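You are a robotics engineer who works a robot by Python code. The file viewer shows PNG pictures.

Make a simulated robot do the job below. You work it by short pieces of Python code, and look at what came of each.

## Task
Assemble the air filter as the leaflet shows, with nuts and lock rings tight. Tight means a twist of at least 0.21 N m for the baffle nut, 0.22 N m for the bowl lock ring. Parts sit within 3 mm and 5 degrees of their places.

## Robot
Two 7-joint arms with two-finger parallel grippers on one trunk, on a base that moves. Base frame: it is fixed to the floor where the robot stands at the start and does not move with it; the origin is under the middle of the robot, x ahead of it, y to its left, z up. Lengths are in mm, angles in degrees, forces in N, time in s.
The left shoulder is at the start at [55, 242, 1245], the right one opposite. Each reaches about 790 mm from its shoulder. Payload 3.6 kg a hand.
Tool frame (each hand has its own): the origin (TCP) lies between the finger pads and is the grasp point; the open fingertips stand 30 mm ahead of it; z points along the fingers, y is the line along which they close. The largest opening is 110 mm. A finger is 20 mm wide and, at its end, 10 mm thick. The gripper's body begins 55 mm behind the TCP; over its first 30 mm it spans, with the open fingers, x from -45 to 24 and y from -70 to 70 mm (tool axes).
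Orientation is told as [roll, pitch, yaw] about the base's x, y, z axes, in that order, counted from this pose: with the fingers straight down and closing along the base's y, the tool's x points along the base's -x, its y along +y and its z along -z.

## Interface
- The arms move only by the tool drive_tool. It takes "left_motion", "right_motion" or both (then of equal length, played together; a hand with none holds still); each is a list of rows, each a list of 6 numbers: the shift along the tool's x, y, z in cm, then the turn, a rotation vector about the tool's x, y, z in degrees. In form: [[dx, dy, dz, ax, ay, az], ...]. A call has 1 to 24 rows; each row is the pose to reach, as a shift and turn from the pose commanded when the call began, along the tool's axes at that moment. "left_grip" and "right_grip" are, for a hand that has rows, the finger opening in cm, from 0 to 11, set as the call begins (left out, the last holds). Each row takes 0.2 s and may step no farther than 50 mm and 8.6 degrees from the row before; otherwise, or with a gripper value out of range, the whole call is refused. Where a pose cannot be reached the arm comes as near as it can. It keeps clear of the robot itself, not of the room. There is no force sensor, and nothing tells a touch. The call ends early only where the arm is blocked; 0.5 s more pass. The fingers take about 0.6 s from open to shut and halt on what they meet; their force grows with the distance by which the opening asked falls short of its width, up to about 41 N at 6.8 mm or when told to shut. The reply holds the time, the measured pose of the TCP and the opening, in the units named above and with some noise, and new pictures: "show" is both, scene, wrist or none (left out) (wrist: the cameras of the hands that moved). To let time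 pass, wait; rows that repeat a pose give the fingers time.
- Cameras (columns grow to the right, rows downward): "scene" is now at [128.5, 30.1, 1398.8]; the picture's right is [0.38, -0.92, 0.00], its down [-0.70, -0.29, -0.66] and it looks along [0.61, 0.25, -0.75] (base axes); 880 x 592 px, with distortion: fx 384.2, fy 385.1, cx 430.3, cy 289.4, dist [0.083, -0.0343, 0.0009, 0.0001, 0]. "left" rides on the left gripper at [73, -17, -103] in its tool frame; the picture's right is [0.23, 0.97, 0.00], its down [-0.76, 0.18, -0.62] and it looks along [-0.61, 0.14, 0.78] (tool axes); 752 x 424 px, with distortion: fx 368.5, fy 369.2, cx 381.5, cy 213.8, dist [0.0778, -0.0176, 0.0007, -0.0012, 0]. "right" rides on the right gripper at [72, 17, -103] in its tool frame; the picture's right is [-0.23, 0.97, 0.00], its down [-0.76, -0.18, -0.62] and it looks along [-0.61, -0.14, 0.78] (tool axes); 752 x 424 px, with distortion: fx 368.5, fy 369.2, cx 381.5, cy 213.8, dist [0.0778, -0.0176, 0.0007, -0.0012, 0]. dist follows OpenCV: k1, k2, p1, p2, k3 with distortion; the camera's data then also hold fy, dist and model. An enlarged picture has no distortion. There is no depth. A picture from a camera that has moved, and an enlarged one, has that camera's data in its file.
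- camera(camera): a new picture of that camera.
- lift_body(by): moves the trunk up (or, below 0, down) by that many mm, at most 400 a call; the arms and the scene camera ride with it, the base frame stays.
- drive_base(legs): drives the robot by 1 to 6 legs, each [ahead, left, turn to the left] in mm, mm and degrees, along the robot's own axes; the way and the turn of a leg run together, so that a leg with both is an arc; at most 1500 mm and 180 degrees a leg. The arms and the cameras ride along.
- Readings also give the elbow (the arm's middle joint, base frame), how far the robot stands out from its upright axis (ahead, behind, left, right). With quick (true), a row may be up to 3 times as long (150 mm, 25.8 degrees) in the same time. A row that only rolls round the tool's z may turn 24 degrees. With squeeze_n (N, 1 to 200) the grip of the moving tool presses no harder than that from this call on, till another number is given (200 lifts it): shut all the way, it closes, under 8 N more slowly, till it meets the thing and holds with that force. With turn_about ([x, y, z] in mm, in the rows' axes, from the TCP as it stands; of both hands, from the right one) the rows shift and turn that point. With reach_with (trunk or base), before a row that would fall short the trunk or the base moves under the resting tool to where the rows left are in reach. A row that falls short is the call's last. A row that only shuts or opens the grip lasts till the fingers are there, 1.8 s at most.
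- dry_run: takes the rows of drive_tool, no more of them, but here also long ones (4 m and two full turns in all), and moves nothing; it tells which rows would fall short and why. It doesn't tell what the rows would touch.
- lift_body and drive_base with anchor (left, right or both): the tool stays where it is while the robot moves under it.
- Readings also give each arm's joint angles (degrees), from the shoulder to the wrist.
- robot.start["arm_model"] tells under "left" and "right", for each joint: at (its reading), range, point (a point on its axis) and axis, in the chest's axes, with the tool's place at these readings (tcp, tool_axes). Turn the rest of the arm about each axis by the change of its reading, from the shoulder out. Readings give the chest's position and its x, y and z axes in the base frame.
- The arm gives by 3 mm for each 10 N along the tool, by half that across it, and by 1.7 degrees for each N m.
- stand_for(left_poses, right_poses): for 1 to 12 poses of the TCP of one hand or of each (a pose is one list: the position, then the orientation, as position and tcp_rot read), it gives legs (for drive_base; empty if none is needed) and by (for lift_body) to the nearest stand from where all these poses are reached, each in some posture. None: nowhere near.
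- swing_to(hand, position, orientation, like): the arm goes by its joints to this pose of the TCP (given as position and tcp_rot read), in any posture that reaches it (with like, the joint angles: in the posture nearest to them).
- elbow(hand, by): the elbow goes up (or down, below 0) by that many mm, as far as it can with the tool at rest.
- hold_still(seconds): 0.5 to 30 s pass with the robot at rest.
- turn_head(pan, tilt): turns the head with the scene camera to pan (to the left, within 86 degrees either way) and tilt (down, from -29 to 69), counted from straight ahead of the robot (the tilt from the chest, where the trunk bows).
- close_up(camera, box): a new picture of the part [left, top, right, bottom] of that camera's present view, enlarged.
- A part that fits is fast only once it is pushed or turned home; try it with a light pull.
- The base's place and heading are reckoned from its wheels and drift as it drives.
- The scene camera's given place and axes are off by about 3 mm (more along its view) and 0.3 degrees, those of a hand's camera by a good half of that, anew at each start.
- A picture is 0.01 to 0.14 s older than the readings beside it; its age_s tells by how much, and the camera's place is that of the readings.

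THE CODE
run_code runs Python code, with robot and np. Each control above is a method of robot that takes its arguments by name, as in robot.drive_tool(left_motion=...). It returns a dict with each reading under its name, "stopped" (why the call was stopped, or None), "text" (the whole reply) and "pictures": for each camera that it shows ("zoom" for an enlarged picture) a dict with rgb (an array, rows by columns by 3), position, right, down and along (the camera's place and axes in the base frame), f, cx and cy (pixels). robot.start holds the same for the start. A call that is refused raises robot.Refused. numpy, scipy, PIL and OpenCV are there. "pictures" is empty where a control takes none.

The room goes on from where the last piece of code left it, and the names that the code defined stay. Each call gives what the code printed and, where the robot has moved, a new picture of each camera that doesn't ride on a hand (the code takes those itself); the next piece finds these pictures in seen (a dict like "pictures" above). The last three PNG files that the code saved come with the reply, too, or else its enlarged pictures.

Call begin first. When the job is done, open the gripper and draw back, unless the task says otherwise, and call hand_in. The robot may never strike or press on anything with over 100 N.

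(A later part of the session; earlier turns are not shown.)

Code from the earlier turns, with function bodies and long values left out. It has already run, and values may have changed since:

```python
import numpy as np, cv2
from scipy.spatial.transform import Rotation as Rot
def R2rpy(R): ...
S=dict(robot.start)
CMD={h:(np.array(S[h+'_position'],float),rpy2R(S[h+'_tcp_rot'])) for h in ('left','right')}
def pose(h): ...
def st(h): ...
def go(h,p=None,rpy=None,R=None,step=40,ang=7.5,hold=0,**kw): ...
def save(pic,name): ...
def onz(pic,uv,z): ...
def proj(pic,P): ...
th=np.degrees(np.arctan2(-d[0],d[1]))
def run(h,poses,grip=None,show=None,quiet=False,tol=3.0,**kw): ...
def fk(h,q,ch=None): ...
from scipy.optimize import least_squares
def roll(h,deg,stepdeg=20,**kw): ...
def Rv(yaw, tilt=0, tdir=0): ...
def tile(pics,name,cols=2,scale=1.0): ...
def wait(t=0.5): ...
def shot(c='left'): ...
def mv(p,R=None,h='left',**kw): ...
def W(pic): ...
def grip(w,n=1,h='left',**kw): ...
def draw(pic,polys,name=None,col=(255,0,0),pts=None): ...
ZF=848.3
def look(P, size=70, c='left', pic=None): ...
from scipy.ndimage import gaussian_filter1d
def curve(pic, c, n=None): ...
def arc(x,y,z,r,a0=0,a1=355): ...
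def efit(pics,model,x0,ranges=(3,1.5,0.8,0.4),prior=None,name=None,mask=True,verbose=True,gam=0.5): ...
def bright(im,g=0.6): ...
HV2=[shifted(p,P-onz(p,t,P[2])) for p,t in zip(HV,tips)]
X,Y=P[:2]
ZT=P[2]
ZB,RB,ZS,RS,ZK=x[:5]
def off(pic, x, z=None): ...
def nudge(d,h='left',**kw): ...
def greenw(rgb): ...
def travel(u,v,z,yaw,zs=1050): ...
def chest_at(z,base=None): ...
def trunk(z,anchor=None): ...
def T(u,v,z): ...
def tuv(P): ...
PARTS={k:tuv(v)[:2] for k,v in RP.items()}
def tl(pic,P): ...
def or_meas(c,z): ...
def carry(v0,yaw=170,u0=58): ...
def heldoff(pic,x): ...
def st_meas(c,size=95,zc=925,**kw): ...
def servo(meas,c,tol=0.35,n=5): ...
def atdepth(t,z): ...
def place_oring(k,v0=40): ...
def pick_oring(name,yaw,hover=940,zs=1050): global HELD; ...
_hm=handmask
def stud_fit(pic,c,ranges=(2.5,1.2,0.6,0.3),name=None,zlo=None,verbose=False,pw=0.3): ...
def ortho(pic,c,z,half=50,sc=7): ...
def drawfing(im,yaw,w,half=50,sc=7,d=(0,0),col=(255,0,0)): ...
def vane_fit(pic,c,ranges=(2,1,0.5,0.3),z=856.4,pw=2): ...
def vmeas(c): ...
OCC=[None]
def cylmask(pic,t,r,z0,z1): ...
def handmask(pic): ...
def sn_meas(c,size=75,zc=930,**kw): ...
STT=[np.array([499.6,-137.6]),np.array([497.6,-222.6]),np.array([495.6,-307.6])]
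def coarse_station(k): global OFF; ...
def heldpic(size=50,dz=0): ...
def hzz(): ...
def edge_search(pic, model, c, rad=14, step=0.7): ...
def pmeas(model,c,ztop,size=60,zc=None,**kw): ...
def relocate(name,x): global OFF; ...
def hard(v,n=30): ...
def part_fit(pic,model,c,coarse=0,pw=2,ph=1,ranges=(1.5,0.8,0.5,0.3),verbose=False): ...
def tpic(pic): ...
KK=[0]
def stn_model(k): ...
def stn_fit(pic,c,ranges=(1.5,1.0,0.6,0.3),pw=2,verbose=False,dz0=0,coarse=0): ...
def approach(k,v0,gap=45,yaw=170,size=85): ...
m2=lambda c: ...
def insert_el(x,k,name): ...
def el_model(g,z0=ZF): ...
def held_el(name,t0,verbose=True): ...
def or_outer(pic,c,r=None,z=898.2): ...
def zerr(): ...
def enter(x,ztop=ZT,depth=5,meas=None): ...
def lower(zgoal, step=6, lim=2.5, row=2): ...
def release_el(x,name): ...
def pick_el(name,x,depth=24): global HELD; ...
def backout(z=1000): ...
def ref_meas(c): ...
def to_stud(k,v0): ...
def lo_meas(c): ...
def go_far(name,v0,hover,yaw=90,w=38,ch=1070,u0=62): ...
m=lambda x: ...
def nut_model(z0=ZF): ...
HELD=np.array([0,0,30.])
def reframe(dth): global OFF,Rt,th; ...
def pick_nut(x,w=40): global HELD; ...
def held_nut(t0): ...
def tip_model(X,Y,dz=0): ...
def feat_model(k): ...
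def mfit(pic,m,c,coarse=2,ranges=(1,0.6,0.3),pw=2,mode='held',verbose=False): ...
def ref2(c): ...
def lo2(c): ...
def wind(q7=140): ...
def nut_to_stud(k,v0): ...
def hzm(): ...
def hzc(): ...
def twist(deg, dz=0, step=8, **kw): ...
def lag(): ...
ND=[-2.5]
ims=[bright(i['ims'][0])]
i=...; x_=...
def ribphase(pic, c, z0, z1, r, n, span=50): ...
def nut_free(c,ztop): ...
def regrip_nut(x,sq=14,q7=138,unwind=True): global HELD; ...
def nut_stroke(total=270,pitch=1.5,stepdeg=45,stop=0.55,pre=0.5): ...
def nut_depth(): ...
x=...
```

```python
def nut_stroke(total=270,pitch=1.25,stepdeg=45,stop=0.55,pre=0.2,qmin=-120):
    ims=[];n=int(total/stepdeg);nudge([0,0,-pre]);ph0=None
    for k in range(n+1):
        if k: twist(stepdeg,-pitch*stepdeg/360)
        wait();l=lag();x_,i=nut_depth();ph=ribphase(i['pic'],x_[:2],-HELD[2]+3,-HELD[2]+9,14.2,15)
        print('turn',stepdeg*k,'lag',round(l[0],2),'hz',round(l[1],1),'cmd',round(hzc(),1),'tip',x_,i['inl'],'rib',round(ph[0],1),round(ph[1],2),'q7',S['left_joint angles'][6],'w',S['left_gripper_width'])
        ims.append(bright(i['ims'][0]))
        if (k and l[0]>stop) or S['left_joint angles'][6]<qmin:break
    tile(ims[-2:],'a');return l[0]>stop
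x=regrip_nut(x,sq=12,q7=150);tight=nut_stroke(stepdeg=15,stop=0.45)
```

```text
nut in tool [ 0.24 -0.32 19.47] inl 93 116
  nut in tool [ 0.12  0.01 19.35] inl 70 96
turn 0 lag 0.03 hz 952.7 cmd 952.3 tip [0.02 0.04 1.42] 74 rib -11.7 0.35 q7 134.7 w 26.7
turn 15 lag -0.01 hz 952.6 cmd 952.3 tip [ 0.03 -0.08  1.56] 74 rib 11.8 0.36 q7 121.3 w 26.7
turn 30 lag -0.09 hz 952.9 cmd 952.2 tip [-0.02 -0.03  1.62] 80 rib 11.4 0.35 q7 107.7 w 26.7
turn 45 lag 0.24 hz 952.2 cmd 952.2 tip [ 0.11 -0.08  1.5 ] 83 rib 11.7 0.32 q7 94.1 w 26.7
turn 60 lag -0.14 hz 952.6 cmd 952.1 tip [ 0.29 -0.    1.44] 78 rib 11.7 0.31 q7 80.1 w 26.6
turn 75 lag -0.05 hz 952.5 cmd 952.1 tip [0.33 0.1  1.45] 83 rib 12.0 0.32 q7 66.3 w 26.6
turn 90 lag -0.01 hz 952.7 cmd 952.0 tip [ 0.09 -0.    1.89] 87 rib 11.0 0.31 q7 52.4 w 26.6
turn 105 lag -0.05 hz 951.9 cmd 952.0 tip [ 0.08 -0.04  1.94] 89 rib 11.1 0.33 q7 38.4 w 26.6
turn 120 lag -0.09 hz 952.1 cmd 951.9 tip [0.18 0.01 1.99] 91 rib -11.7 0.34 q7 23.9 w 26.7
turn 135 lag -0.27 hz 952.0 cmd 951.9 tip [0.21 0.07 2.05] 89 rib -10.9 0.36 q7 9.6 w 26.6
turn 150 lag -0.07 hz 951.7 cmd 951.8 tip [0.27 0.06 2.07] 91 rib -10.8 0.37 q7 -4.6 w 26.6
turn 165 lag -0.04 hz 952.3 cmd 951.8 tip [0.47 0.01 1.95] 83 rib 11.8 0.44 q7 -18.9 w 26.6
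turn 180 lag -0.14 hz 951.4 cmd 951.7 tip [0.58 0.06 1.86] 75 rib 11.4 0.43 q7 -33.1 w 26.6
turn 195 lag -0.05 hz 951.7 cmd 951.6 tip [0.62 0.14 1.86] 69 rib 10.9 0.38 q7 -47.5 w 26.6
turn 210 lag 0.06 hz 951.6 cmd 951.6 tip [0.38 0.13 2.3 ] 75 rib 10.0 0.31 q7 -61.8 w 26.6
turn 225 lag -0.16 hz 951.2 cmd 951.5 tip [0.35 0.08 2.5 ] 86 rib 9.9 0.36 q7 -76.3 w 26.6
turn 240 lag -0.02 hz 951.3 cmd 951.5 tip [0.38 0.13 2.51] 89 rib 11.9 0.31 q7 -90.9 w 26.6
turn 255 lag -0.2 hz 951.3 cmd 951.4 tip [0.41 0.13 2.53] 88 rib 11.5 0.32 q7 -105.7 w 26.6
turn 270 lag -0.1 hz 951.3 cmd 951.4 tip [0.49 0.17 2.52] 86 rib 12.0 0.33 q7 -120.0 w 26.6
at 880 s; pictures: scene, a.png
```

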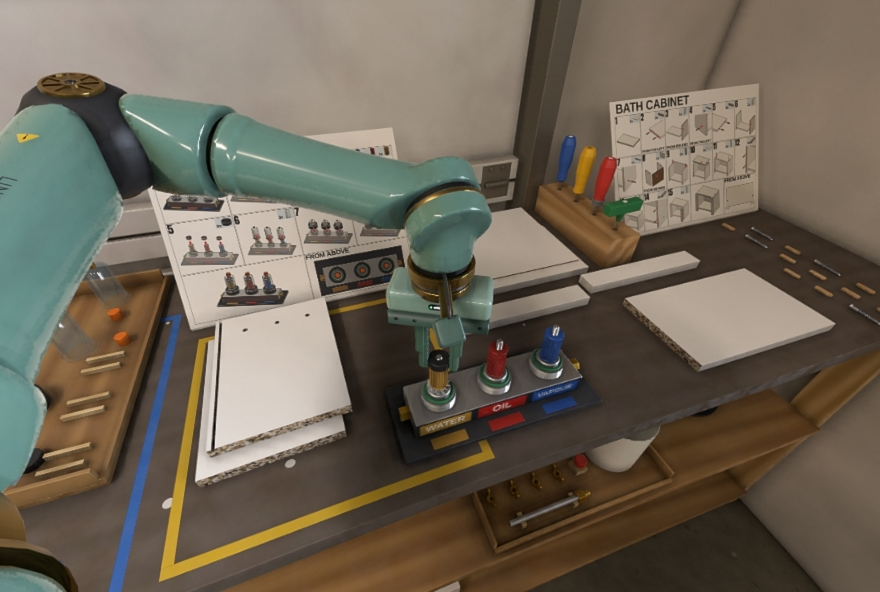

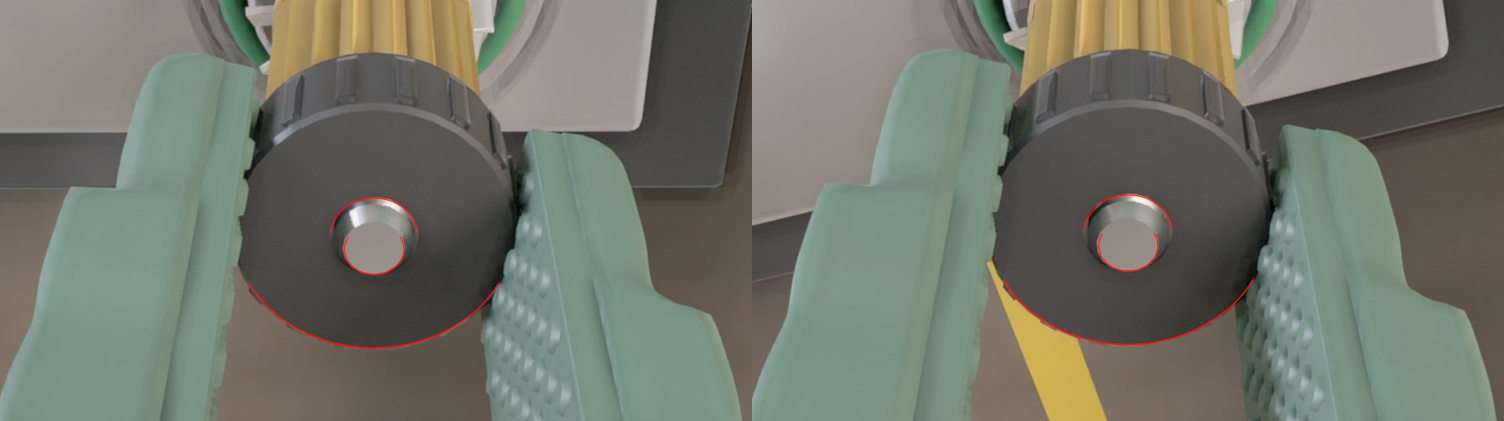

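```python
x=regrip_nut(x,sq=12,q7=150);tight=nut_stroke(stepdeg=10,stop=0.45,pre=0)
```

```text
nut in tool [ 0.83  0.34 17.69] inl 94 116
  nut in tool [ 0.17 -0.42 18.05] inl 100 115
  nut in tool [-0.05 -0.08 18.24] inl 91 100
turn 0 lag -0.0 hz 951.6 cmd 952.7 tip [-0.04 -0.08  2.57] 86 rib 9.9 0.33 q7 134.9 w 27.7
turn 10 lag -0.17 hz 951.6 cmd 952.7 tip [-0.01 -0.07  2.63] 89 rib 9.7 0.36 q7 125.9 w 27.7
turn 20 lag -0.07 hz 952.0 cmd 952.6 tip [-0.02 -0.12  2.65] 92 rib 9.8 0.37 q7 116.9 w 27.7
turn 30 lag -0.07 hz 952.1 cmd 952.6 tip [ 0.03 -0.07  2.59] 88 rib 9.7 0.33 q7 107.9 w 27.7
turn 40 lag -0.12 hz 951.6 cmd 952.6 tip [ 0.04 -0.07  2.57] 88 rib 10.8 0.33 q7 98.8 w 27.7
turn 50 lag 0.1 hz 951.8 cmd 952.5 tip [-0.42 -0.09  2.51] 85 rib -11.1 0.28 q7 89.9 w 27.8
turn 60 lag 0.02 hz 952.2 cmd 952.5 tip [0.01 0.05 1.32] 68 rib -4.3 0.25 q7 80.4 w 27.1
turn 70 lag 0.19 hz 952.2 cmd 952.5 tip [-0.04 -0.12  2.43] 92 rib 5.2 0.3 q7 71.3 w 26.8
turn 80 lag -0.09 hz 952.1 cmd 952.4 tip [ 0.06 -0.    2.35] 86 rib 4.9 0.31 q7 61.7 w 26.8
turn 90 lag 0.23 hz 952.2 cmd 952.4 tip [ 0.01 -0.05  2.66] 95 rib 5.9 0.29 q7 52.6 w 26.8
turn 100 lag 0.15 hz 951.3 cmd 952.4 tip [ 0.15 -0.05  2.67] 94 rib 6.5 0.35 q7 43.1 w 26.8
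turn 110 lag 0.21 hz 952.3 cmd 952.3 tip [ 0.71 -0.    2.67] 94 rib 10.3 0.32 q7 33.7 w 26.9
turn 120 lag -0.15 hz 951.2 cmd 952.3 tip [-0.38 -0.02  2.66] 99 rib -3.5 0.32 q7 24.0 w 27.7
turn 130 lag 0.31 hz 951.4 cmd 952.3 tip [ 0.01 -0.11  2.69] 95 rib 7.4 0.35 q7 15.2 w 27.5
turn 140 lag -0.09 hz 951.5 cmd 952.2 tip [-0.47  0.03  1.29] 72 rib -6.0 0.32 q7 5.3 w 26.7
turn 150 lag 0.43 hz 951.2 cmd 952.2 tip [-0.21  0.03  1.29] 70 rib 0.9 0.4 q7 -3.9 w 26.9
turn 160 lag 0.08 hz 953.4 cmd 952.2 tip [-0.08 -0.12  2.59] 101 rib 10.2 0.44 q7 -13.7 w 27.4
turn 170 lag -0.1 hz 951.4 cmd 952.1 tip [ 0.71 -0.08  2.52] 95 rib -4.7 0.38 q7 -23.5 w 27.6
turn 180 lag 0.09 hz 951.7 cmd 952.1 tip [-0.08 -0.01  2.45] 98 rib 5.9 0.37 q7 -33.0 w 27.0
turn 190 lag 0.17 hz 951.7 cmd 952.1 tip [1.09 0.03 2.41] 99 rib -8.3 0.42 q7 -42.5 w 27.2
turn 200 lag 0.11 hz 951.8 cmd 952.0 tip [ 0.48 -0.24  4.32] 69 rib 1.3 0.36 q7 -52.1 w 27.6
turn 210 lag 0.07 hz 951.5 cmd 952.0 tip [0.58 0.08 2.78] 93 rib 11.0 0.33 q7 -62.0 w 27.5
turn 220 lag 0.01 hz 951.2 cmd 952.0 tip [-0.18  0.05  2.79] 91 rib -2.3 0.32 q7 -71.5 w 26.5
turn 230 lag 0.01 hz 951.4 cmd 951.9 tip [0.2  0.04 2.84] 92 rib 7.6 0.3 q7 -81.1 w 27.0
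turn 240 lag 0.23 hz 951.1 cmd 951.9 tip [1.26 0.03 2.81] 100 rib -6.5 0.31 q7 -90.6 w 27.9
turn 250 lag 0.14 hz 952.2 cmd 951.8 tip [0.84 0.01 2.76] 97 rib 4.1 0.28 q7 -100.4 w 27.4
turn 260 lag 0.1 hz 951.6 cmd 951.8 tip [ 0.39 -0.05  2.68] 95 rib -9.2 0.36 q7 -110.2 w 26.6
turn 270 lag 0.25 hz 951.9 cmd 951.8 tip [ 0.6  -0.05  2.64] 95 rib -0.5 0.32 q7 -120.0 w 27.2
at 924 s; pictures: scene, a.png
```

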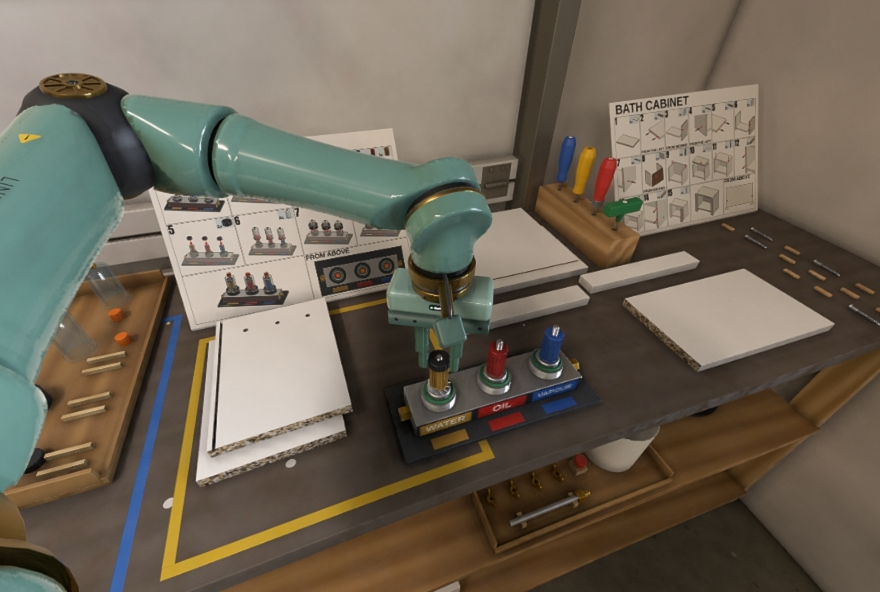

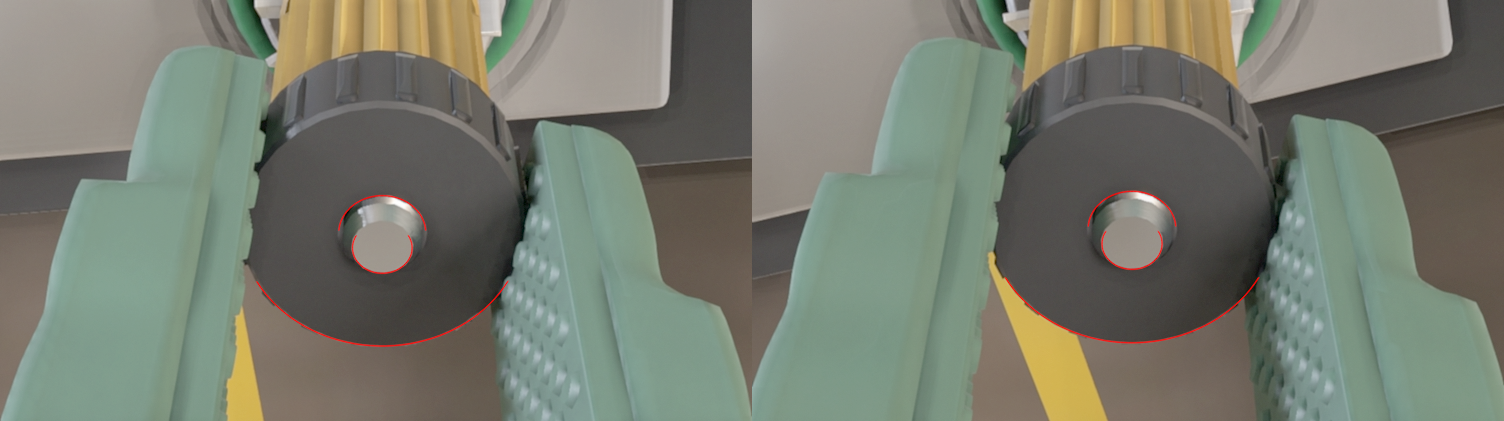

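```python
_curve=curve
def curve(pic,c,n=None):
    if c[0]=='l':
        a,b=np.array(c[1]),np.array(c[2]);s=np.linspace(0,1,n or 40)[:,None];return a+(b-a)*s,np.tile((b-a)/np.linalg.norm(b-a),(len(s),1))
    return _curve(pic,c,n)
p=HV2[0]
for nm,uvs,z in(('block',[(176,209),(446,262)],ZK),('plate',[(83,205),(526,290)],848)):
    print(nm,(onz(p,uvs,z)-[X,Y,0])@Rot.from_euler('z',19.54-1.35,degrees=True).as_matrix())
pic=W(shot());c0=np.r_[x[:2],0]
def block_lines(c,k,a,d=(0,0,0,0),dx=(0,0)):
    Rb=Rot.from_euler('z',a,degrees=True).as_matrix();o=np.array([c[0]+dx[0],c[1]+dx[1],0])+Rb@[0,85*k,0]
    f=lambda u,v:o+Rb@[u,v,0]+[0,0,ZK-0.3]
    return [('l',f(31+d[0],34),f(31+d[0],-204)),('l',f(-31+d[1],34),f(-31+d[1],-204)),('l',f(-27,38+d[2]),f(27,38+d[2])),('l',f(-27,-208+d[3]),f(27,-208+d[3]))]
save(draw(pic,[curve(pic,q)[0] for q in block_lines(x,0,th-1.35)]),'a')
```

```text
block [[ 30.97  40.84 883.27]
 [-32.65  39.1  883.27]]
plate [[ 58.25  67.41 848.  ]
 [-62.3   63.71 848.  ]]
at 924 s; pictures: a.png
```

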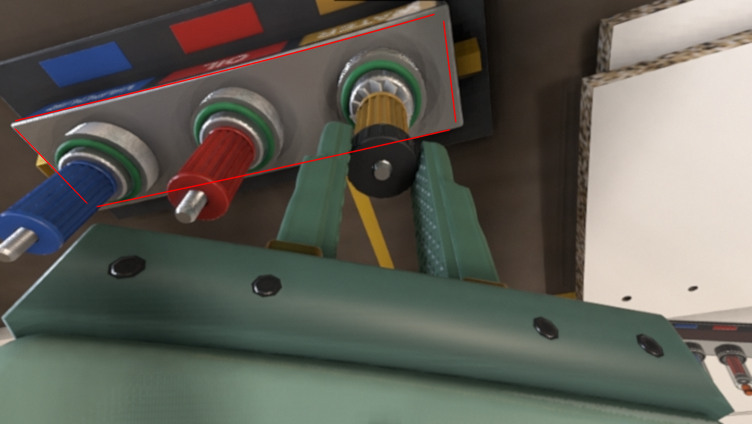

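```python
def imrot(pa,pb):
    # small rigid motion of the camera between two pictures, from the static background; returns turn about the vertical
    A_=W(pa);ga=cv2.cvtColor(pa['rgb'],cv2.COLOR_RGB2GRAY);gb=cv2.cvtColor(pb['rgb'],cv2.COLOR_RGB2GRAY)
    m=~cv2.dilate((_hm(pa)|_hm(pb)|cylmask(pa,HELD,32,-50,50)).astype(np.uint8),np.ones((25,25),np.uint8)).astype(bool);m[:8]=0
    f=cv2.goodFeaturesToTrack(ga,200,0.01,8,mask=m.astype(np.uint8))
    g,s_,_=cv2.calcOpticalFlowPyrLK(ga,gb,f,None,winSize=(15,15),maxLevel=2);k=s_.ravel()>0;f=f[k,0];g=g[k,0]
    P=onz(A_,f,865.);c=A_['tp']
    def res(v):
        Rr=Rot.from_rotvec(np.radians(v[3:])).as_matrix();Q=(P-c-v[:3])@Rr+c
        return np.r_[(proj(A_,Q)-g).ravel(),v[3:5]*3,v[:3]*0.1]
    s=least_squares(res,np.zeros(6),loss='soft_l1',f_scale=0.15);return s.x,len(f),np.median(np.abs(s.fun))
def tighten(maxdeg=60,step=3,goal=0.75,ribs=None):
    L=[]
    for k in range(int(maxdeg/step)+1):
        if k: twist(step)
        wait();l=lag();L.append(l[0]);ph=ribs() if ribs else None
        print('turn',step*k,'lag',round(l[0],2),'hz',round(l[1],1),'rib',ph,'w',S['left_gripper_width'])
        if k>2 and np.mean(L[-2:])>goal: break
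    return L
def springback(w):
    pa=shot();grip(w,squeeze_n=200);wait();pb=shot();v,n,e=imrot(pa,pb);print('spring-back',v,'features',n,round(e,2),'-> N m',round(-v[5]/1.7,2));return v
def nutribs():
    p,R=pose('left');pic=look(p+R@(HELD-[0,0,10]),42);return round(ribphase(pic,[-HELD[0],HELD[1]],-HELD[2]+3,-HELD[2]+9,14.2,15)[0],1)
ND[0]=2.7
x=regrip_nut(x,sq=30,q7=60);L=tighten(45,3,0.6,nutribs);v=springback(37)
```

```text
nut in tool [ 0.1   0.1  19.05] inl 102 118
  nut in tool [-0.2  -0.04 19.34] inl 85 98
turn 0 lag 0.13 hz 951.5 rib -1.2 w 26.8
turn 3 lag 0.42 hz 951.9 rib -0.8 w 26.8
turn 6 lag 0.35 hz 951.7 rib -0.9 w 26.8
turn 9 lag 0.33 hz 951.4 rib -1.0 w 26.8
turn 12 lag 0.16 hz 951.5 rib -0.2 w 26.8
turn 15 lag 0.13 hz 951.7 rib 0.2 w 27.3
turn 18 lag 0.12 hz 951.3 rib 2.1 w 27.1
turn 21 lag 0.31 hz 952.0 rib 4.9 w 27.2
turn 24 lag 0.35 hz 951.9 rib 7.3 w 27.3
turn 27 lag 0.15 hz 952.2 rib 9.7 w 27.3
turn 30 lag 0.28 hz 952.1 rib -11.2 w 27.3
turn 33 lag 0.22 hz 952.0 rib -8.4 w 27.3
turn 36 lag 0.08 hz 951.9 rib -5.8 w 27.2
turn 39 lag 0.14 hz 951.9 rib -2.3 w 27.0
turn 42 lag 0.09 hz 951.9 rib 1.4 w 26.9
turn 45 lag 0.14 hz 951.7 rib 4.7 w 26.5
spring-back [ 0.49 -0.29 -0.95 -0.01  0.18 -0.09] features 118 0.16 -> N m 0.05
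at 947 s; pictures: scene, 2100_zoom.png, 2105_zoom.png, 2110_zoom.png
```

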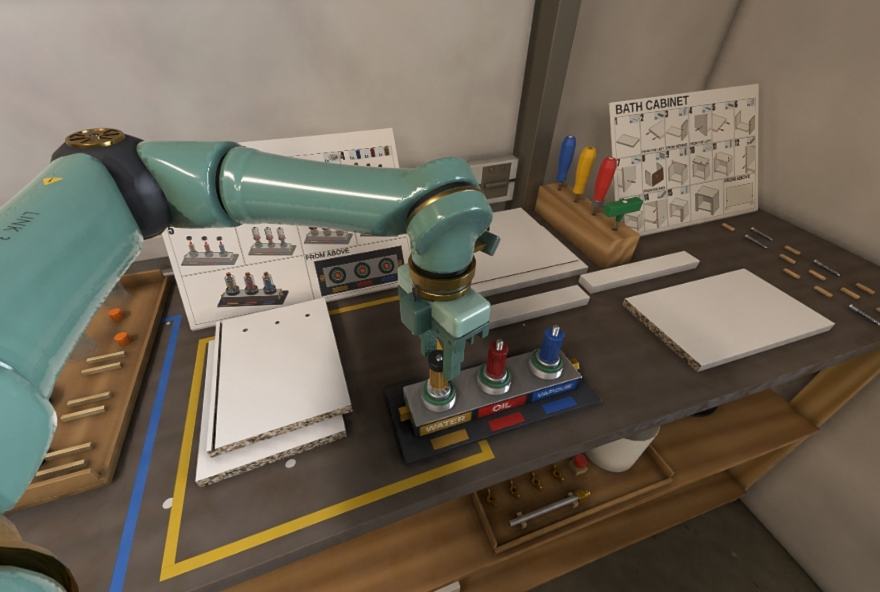

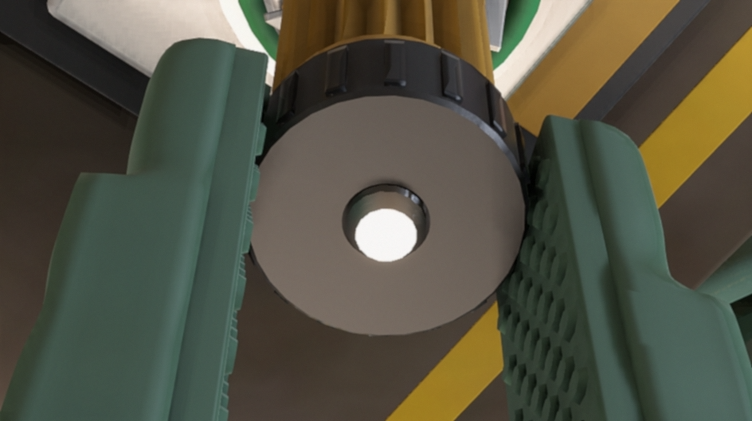

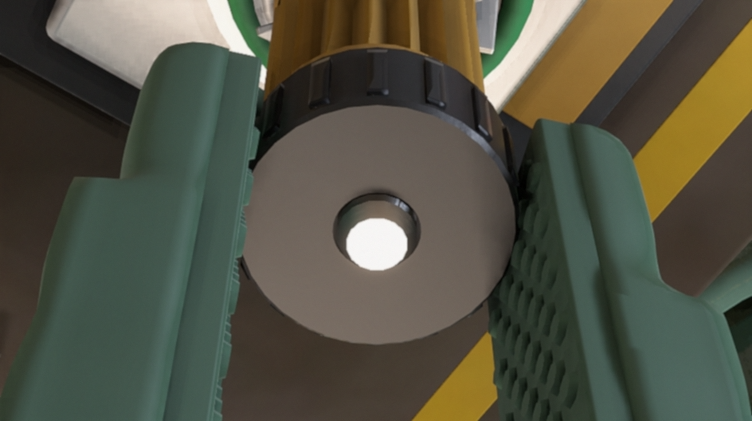

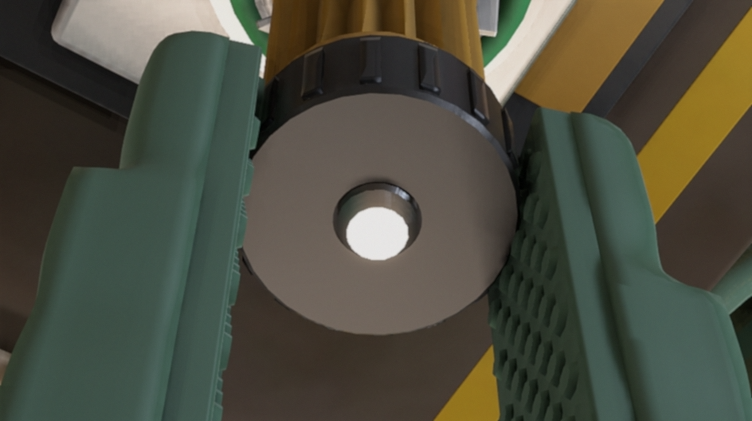

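```python
def slide_test(sq,n=8,step=1.5):
    global HELD
    print('sq',sq,'w',grip(0,squeeze_n=sq));wait();z0=zerr()
    for k in range(n):
        nudge([0,0,-step],step=0.75);e0=pose('left')[0][2]-CMD['left'][0][2];wait();e=zerr();print(' cmd',-step*(k+1),'err',round(e0-z0,1),round(e-z0,1),'w',S['left_gripper_width'])
        if (k+1)*step-(e-z0)>3.5 or e-z0>9:break
    d=e-z0;nudge([0,0,d]);grip(37,squeeze_n=200);wait()
    go('left',np.r_[CMD['left'][0][:2],983],quiet=True);wait()
x,o,hz,i=servo(lambda c:nut_free(c,ZT-2.7),x,0.5,4)
slide_test(10)
```

```text
nut in tool [-1.06  0.03 17.44] inl 96 118
  nut in tool [ 0.33 -0.78 18.24] inl 100 118
  nut in tool [-0.41 -0.55 18.28] inl 103 118
  nut in tool [-0.13  0.24 18.01] inl 106 118
sq 10 w 26.9
 cmd -1.5 err 1.0 1.5 w 26.9
 cmd -3.0 err 2.5 3.0 w 26.8
 cmd -4.5 err 4.0 3.6 w 26.8
 cmd -6.0 err 5.4 5.0 w 26.9
 cmd -7.5 err 6.7 5.4 w 26.7
 cmd -9.0 err 6.7 6.6 w 26.7
 cmd -10.5 err 5.5 4.5 w 26.7
at 961 s; pictures: scene, 2121_zoom.png, 2125_zoom.png, 2129_zoom.png
```

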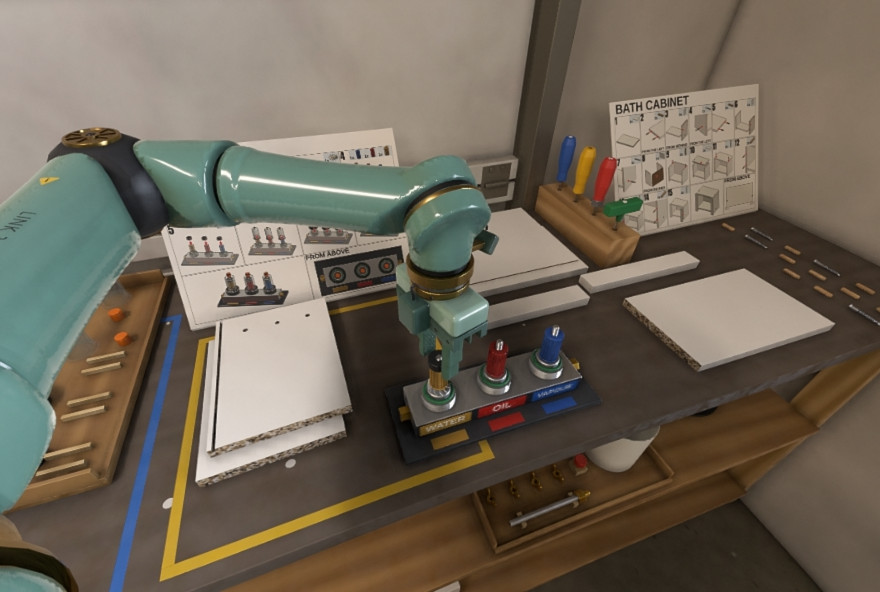

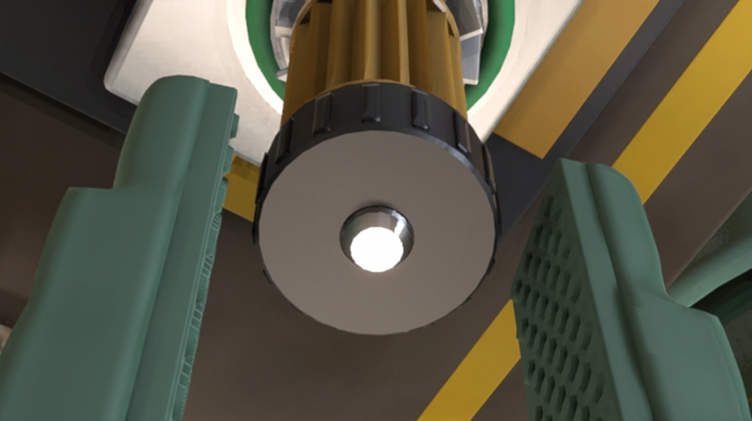

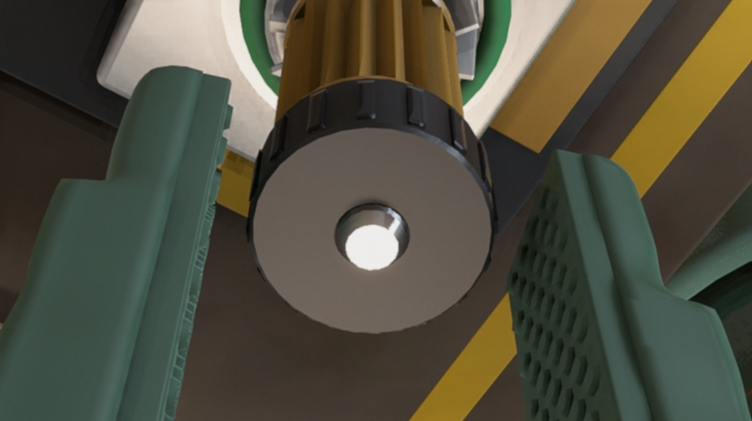

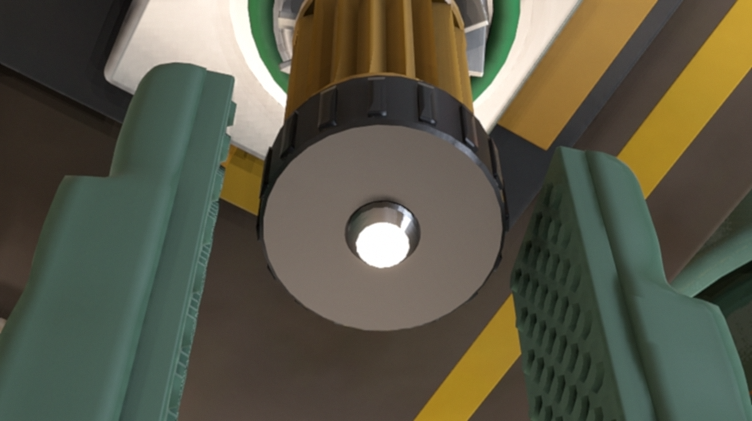

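```python
print(fk('left',[88.8,56.3,-72.9,122.4,-134.3,124.9,60.9],(np.array([90.5,-1.4,1178.6]),np.array([[0.856,-0.4932,-0.1548],[0.4993,0.8664,0.0003],[0.134,-0.0776,0.9879]]).T))[0],'read 522.7 27.7 1011.1')
def withpic(r):
    pic=r['pictures']['left'];pic['tool']=pose('left');pic['cmd']=CMD['left'];pic['w']=S['left_gripper_width'];return pic
def probe(deg,w,relax=True):
    p,R=CMD['left'];a=p+R@HELD;Rk=R@Rot.from_euler('z',deg,degrees=True).as_matrix()
    p0=shot();t0=S['time_s']
    pa=withpic(run('left',[(a-Rk@HELD,Rk)],quiet=True,show='wrist'));t1=S['time_s'];out=[]
    if relax:
        pb=shot();t2=S['time_s'];wait();pc_=shot();t3=S['time_s']
        out=[(round(t2-t1,2),imrot(pa,pb)[0][5].round(2)),(round(t3-t1,2),imrot(pa,pc_)[0][5].round(2))]
    grip(w,squeeze_n=200);wait();pd=shot();v=imrot(pa,pd)[0]
    print('step',deg,'call s',round(t1-t0,2),'turned',imrot(p0,pa)[0][5].round(2),'later',out,'after release',v[5].round(2),'-> N m',round(-v[5]/1.7,2));return -v[5]/1.7
x,o,hz,i=servo(lambda c:nut_free(c,ZT-2.7),x,0.5,4);HELD=i['t']+[0,0,12]
probe(2,37)   # free hand, for reference
for d in (1,2,3):
    grip(0,squeeze_n=30);wait();r0=nutribs();probe(d,37);print('ribs',r0,nutribs())
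```

```text
[ 523.14   27.55 1011.4 ] read 522.7 27.7 1011.1
  nut in tool [ 0.34  0.74 19.71] inl 102 118
  nut in tool [-0.69 -0.13 18.74] inl 104 118
  nut in tool [ 0.83 -0.24 18.14] inl 104 118
  nut in tool [ 0.46 -0.13 18.48] inl 100 118
step 2 call s 0.5 turned -1.99 later [(0.0, np.float64(-0.0)), (0.5, np.float64(-0.06))] after release -0.0 -> N m 0.0
step 1 call s 0.5 turned -0.25 later [(0.0, np.float64(0.0)), (0.5, np.float64(-0.39))] after release -0.45 -> N m 0.26
ribs 8.1 5.0
step 2 call s 0.5 turned -0.99 later [(0.0, np.float64(-0.0)), (0.5, np.float64(-0.5))] after release -0.98 -> N m 0.57
ribs 7.7 6.0
step 3 call s 0.5 turned -2.32 later [(0.0, np.float64(-0.03)), (0.5, np.float64(-0.45))] after release -0.19 -> N m 0.11
ribs 8.2 4.3
at 977 s; pictures: scene, 2209_zoom.png, 2213_zoom.png, 2223_zoom.png
```

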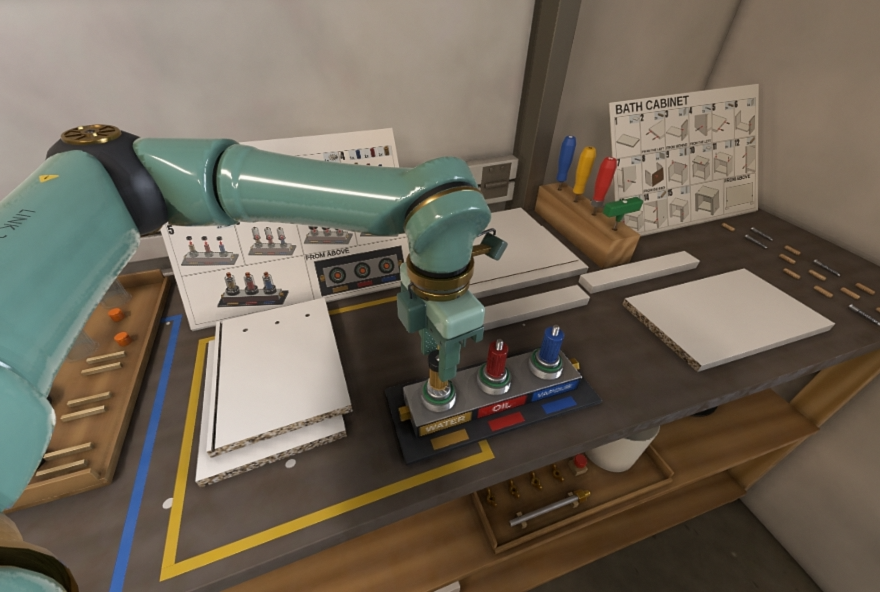

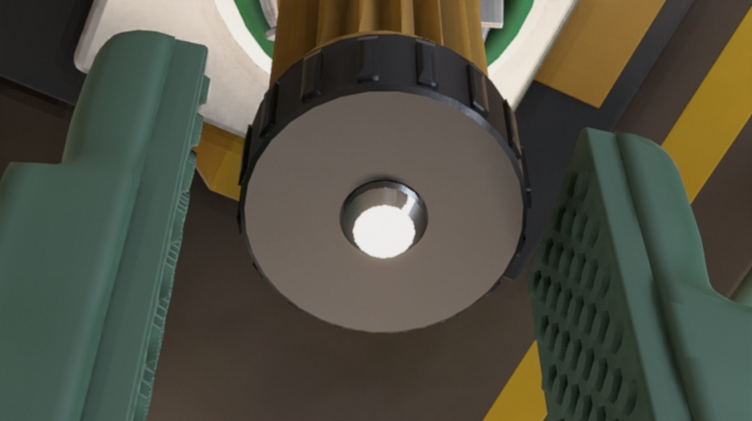

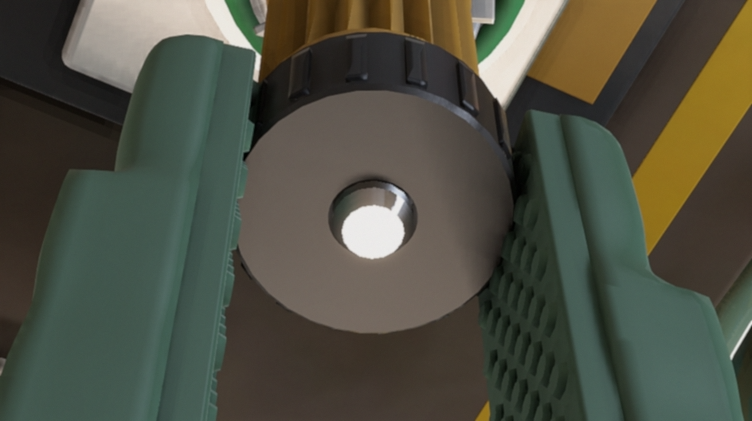

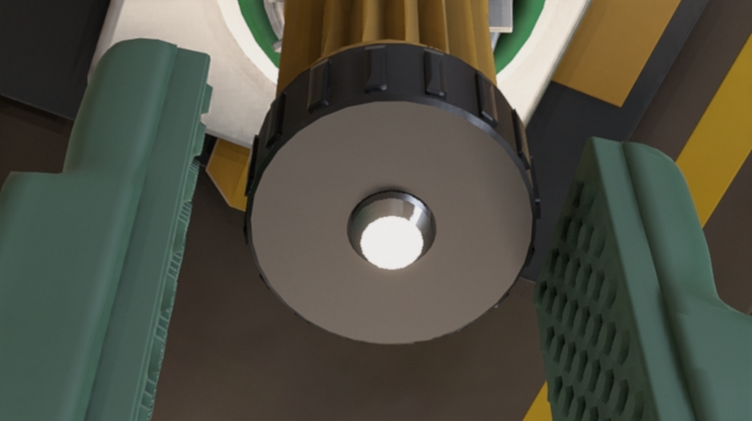

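```python
def nut_angle(x,ztop=ZT-2.7):
    # clockwise angle of the nut in the world, modulo the rib pitch; fingers open
    pic=look(np.r_[x[:2],ztop-5],45);m=lambda X,Y,dz=0: arc(X,Y,ztop+dz,4.3,-85,85)+arc(X,Y,ztop-0.5+dz,14.09,110,250)+arc(X,Y,ztop+dz,13.63,-80,80)+arc(X,Y,ztop-11.7+dz,14.07,-60,60)
    xx,i=mfit(pic,m,x,coarse=3,pw=0.7,mode='all');t=tl(pic,np.r_[xx[:2],ztop+xx[2]]);q=tpic(pic)
    ph=ribphase(pic,[-t[0],t[1]],-t[2]-9,-t[2]-3,14.2,15)[0];az=np.degrees(np.arctan2(q['position'][1]-t[1],q['position'][0]+t[0]))
    return round((-(R2rpy(CMD['left'][1])[2]+az+ph))%24,1)
print('angle',nut_angle(x))
for k in range(4):
    grip(0,squeeze_n=30);wait();probe(2,37,relax=False);print('angle',nut_angle(x))
```

```text
angle 15.4
step 2 call s 0.5 turned -1.68 later [] after release -0.59 -> N m 0.35
angle 17.0
step 2 call s 0.5 turned -1.13 later [] after release -0.83 -> N m 0.49
angle 18.3
step 2 call s 0.5 turned -1.17 later [] after release -0.94 -> N m 0.55
angle 19.8
step 2 call s 0.5 turned -1.09 later [] after release -0.75 -> N m 0.44
angle 21.2
at 989 s; pictures: scene, 2244_zoom.png, 2253_zoom.png, 2262_zoom.png
```

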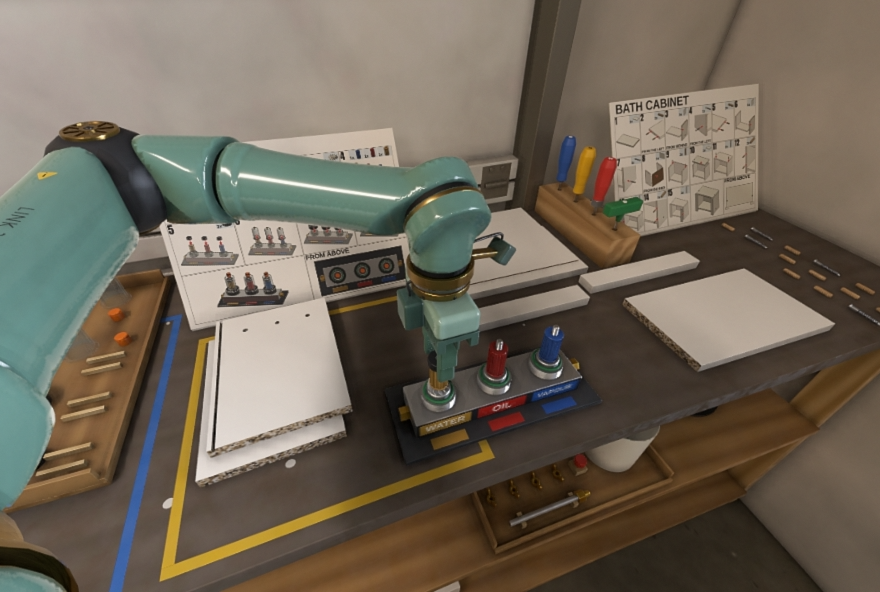

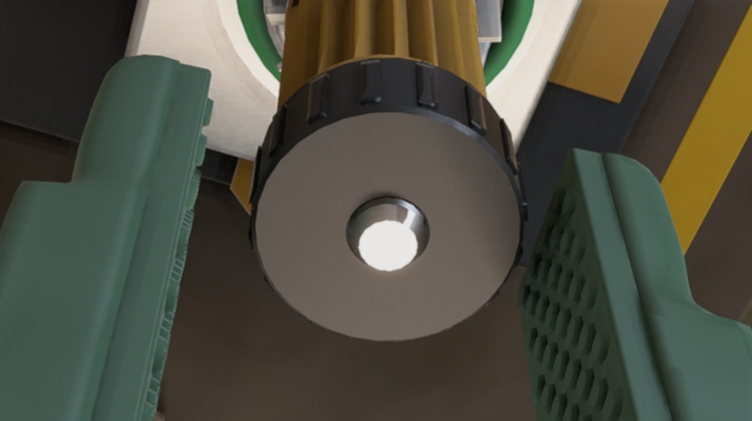

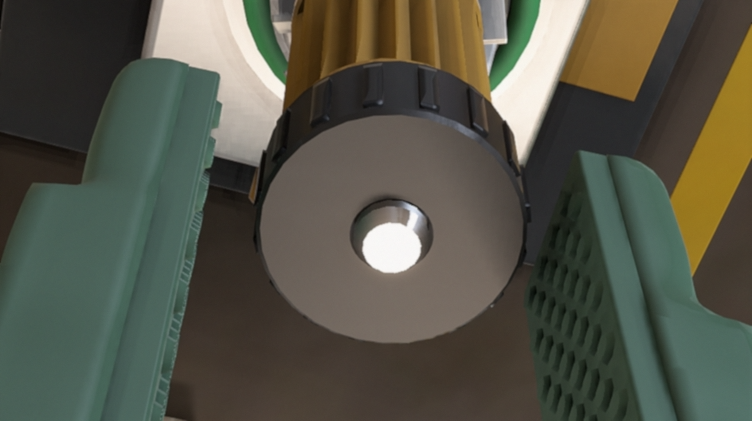

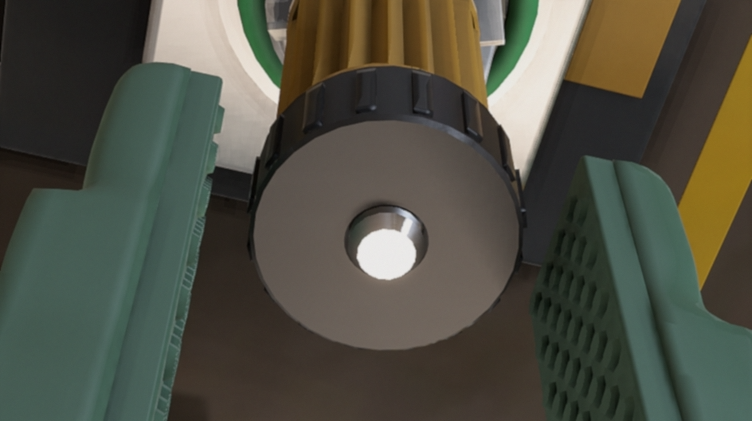

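```python
def leave():
    nudge([0,0,1060-CMD['left'][0][2]],step=15);roll('left',S['left_joint angles'][6]-60,20)
leave()
def go_nut(name,v0,yaw):
    global HELD
    carry(v0);HELD=np.array([0,0,30.]);u,v=PARTS[name]
    travel(u,v,940,yaw);grip(38,squeeze_n=200)
    x,o,hz,i=pmeas(nut_model(),T(u,v,0),ZF+12,size=80,coarse=18,verbose=True);relocate(name,x)
    im=ortho(i['pic'],x,856);drawfing(im,yaw,38);tile([bright(i['ims'][0]),im],'b');return x,i
x,i=go_nut('nut3',720,180)
```

```text
base [ 69.4  730.64   0.  ] -50.3 [516.0, 323.0, 567.0, 569.0]
fit [409.34 772.63   0.01   0.1 ] inl 103 / 127 [(71, 0.06), (28, 0.08), (28, 0.14)]
top in tool [ 3.76 -9.77 81.61] dz,dh [0.01 0.1 ] off [ 0.11 10.51] inl 103 127 tcpz 942.0
drift [1.13 9.58]
at 1001 s; pictures: scene, b.png
```

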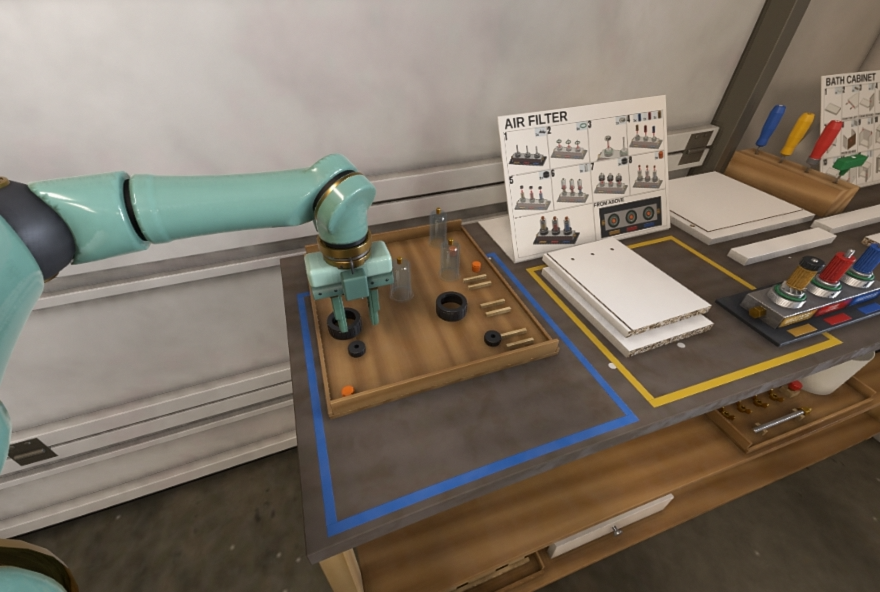

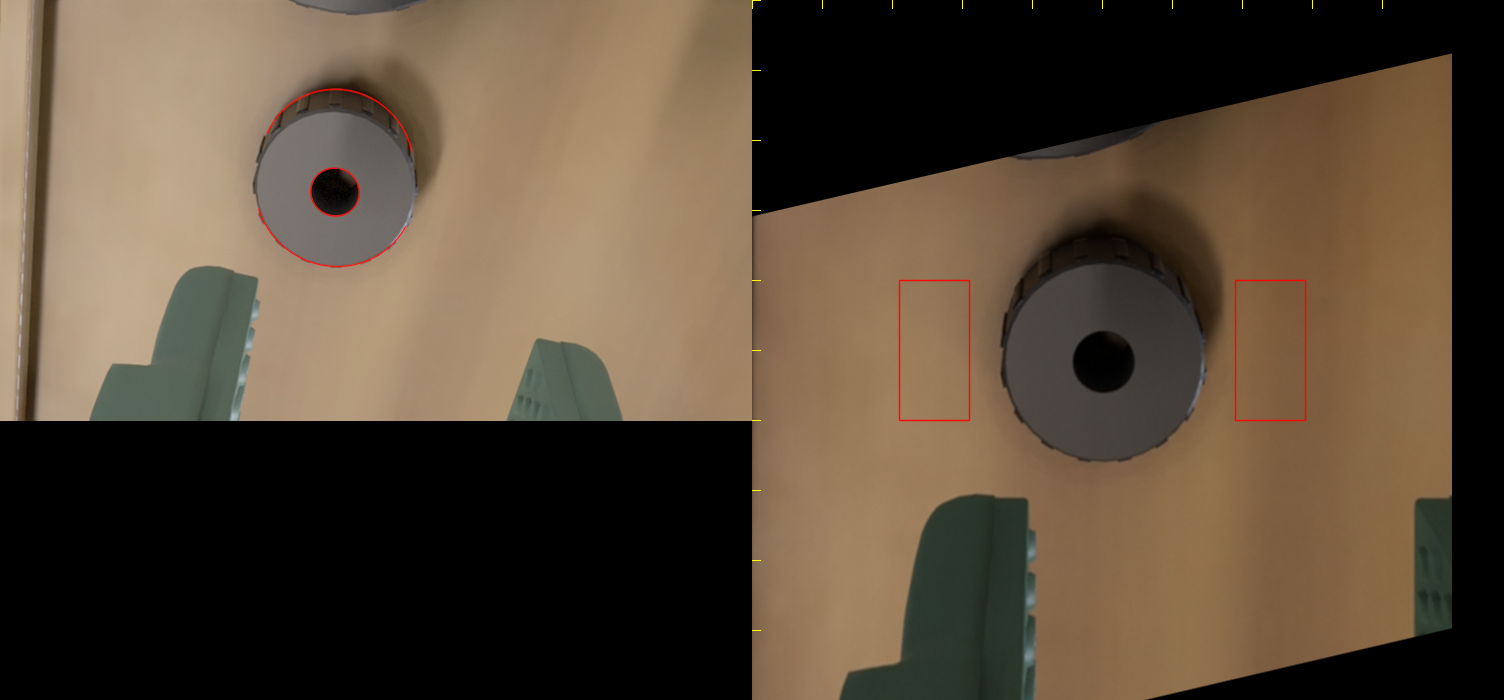

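```python
def pick_nut(x):
    global HELD
    zt=ZF+12;HELD=np.array([0,0,30.]);mdl=nut_model()
    meas=lambda c:pmeas(mdl,c,zt,size=55,zc=zt-5,ph=3,pw=0.7,ranges=(1,0.5,0.3),coarse=4)
    x,o,hz,i=meas(x);nudge(o);nudge([0,0,zt+5-hz],step=10);wait()
    x,o,hz,i=servo(meas,x,0.8,3);nudge([0,0,ZF+1.8-hz],step=4);wait()
    x,o,hz,i=servo(meas,x,0.8,3)
    im1=i['ims'][0]
    print('w',grip(0,squeeze_n=14));wait()
    x,o,hz,i=meas(x);t0=i['t']+[0,0,12]
    nudge([0,0,25],step=6);wait()
    t,i=held_nut(t0);print('held',t,'expected',t0,S['left_gripper_width']);HELD=atdepth(t,(t[2]+t0[2])/2)
    OCC[0]=[(15,t[2]-13,t[2]+1)]
    tile([bright(im1),bright(i['ims'][0])],'b')
pick_nut(x)
def nut_to_stud(k,v0):
    KK[0]=k;carry(v0);travel(*STT[k],ZT+42+HELD[2],200,zs=1070);c=coarse_station(k)
    y=wind(142);assert mv(CMD['left'][0],Rv(y));wait();st('left')
    x,o,hz,i=ref2(c);nudge(o);wait();x,o,hz,i=ref2(x);im1=i['ims'][0]
    nudge(np.r_[o,969.5-hz],step=8);wait()
    x,o,hz,i=lo2(x);tile([im1,i['ims'][0]],'a');return x
x=nut_to_stud(1,-15)
```

```text
top in tool [ 3.75 -9.72 81.62] dz,dh [0.08 0.01] off [ 0.11 10.46] inl 106 127 tcpz 942.0
top in tool [ 1.39 -0.39 32.46] dz,dh [-0.31 -0.03] off [1.16 0.84] inl 114 127 tcpz 892.4
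top in tool [-0.07  0.82 34.09] dz,dh [-0.09 -0.01] off [ 0.2 -0.8] inl 109 127 tcpz 894.3
top in tool [-0.37  0.5  33.57] dz,dh [-0.07 -0.01] off [-0.18 -0.6 ] inl 111 127 tcpz 893.8
top in tool [ 0.33  1.01 19.18] dz,dh [-0.16 -0.02] off [ 0.66 -0.84] inl 114 126 tcpz 879.3
top in tool [-0.03 -0.58 19.37] dz,dh [-0.06 -0.02] off [-0.22  0.53] inl 112 127 tcpz 879.6
w 26.6
top in tool [-0.49 -0.03 19.23] dz,dh [-0.02 -0.01] off [-0.44 -0.15] inl 108 115 tcpz 879.5
fit [  0.32  -0.05 -31.  ] inl 110 / 115 [(71, 0.01), (21, 0.02), (23, 0.04)]
held [-0.32 -0.05 31.  ] expected [-0.49 -0.03 31.23] 26.6
base [ 66.33 -14.9    0.  ] -49.6 [507.0, 291.0, 571.0, 570.0]
drift [-6.63  3.08] OFF [ -3.73 -16.63   0.  ]
left [ 545.5  -57.1 1041.1] [ -0.1   0.3 -92.9] w 26.6 q [  89.9   44.8  -69.4  115.7 -139.1  134.2  136.7] t 1028.3
fit [539.28 -54.48   0.01] inl 90 / 96 [(28, 0.02), (40, 0.02), (14, 0.04), (14, 0.05)]
fit [540.01 -54.67   0.  ] inl 44 / 90 [(34, 0.09), (28, 0.15), (14, 0.14), (14, 0.27)]
ref off [-5.96  4.07] hz 1009.5 DOR [-0.72  0.19]
fit [540.47 -54.27   0.01] inl 82 / 96 [(28, 0.09), (40, 0.01), (14, 0.03), (14, 0.03)]
fit [541.29 -54.44   0.  ] inl 52 / 90 [(34, 0.14), (28, 0.09), (14, 0.2), (14, 0.32)]
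ref off [-0.62  0.45] hz 1008.2 DOR [-0.82  0.17]
lo off [-0.07 -2.54] hz 969.1 inl 40 73 err [-0.06  0.5  -0.78]
at 1031 s; pictures: scene, b.png, a.png
```

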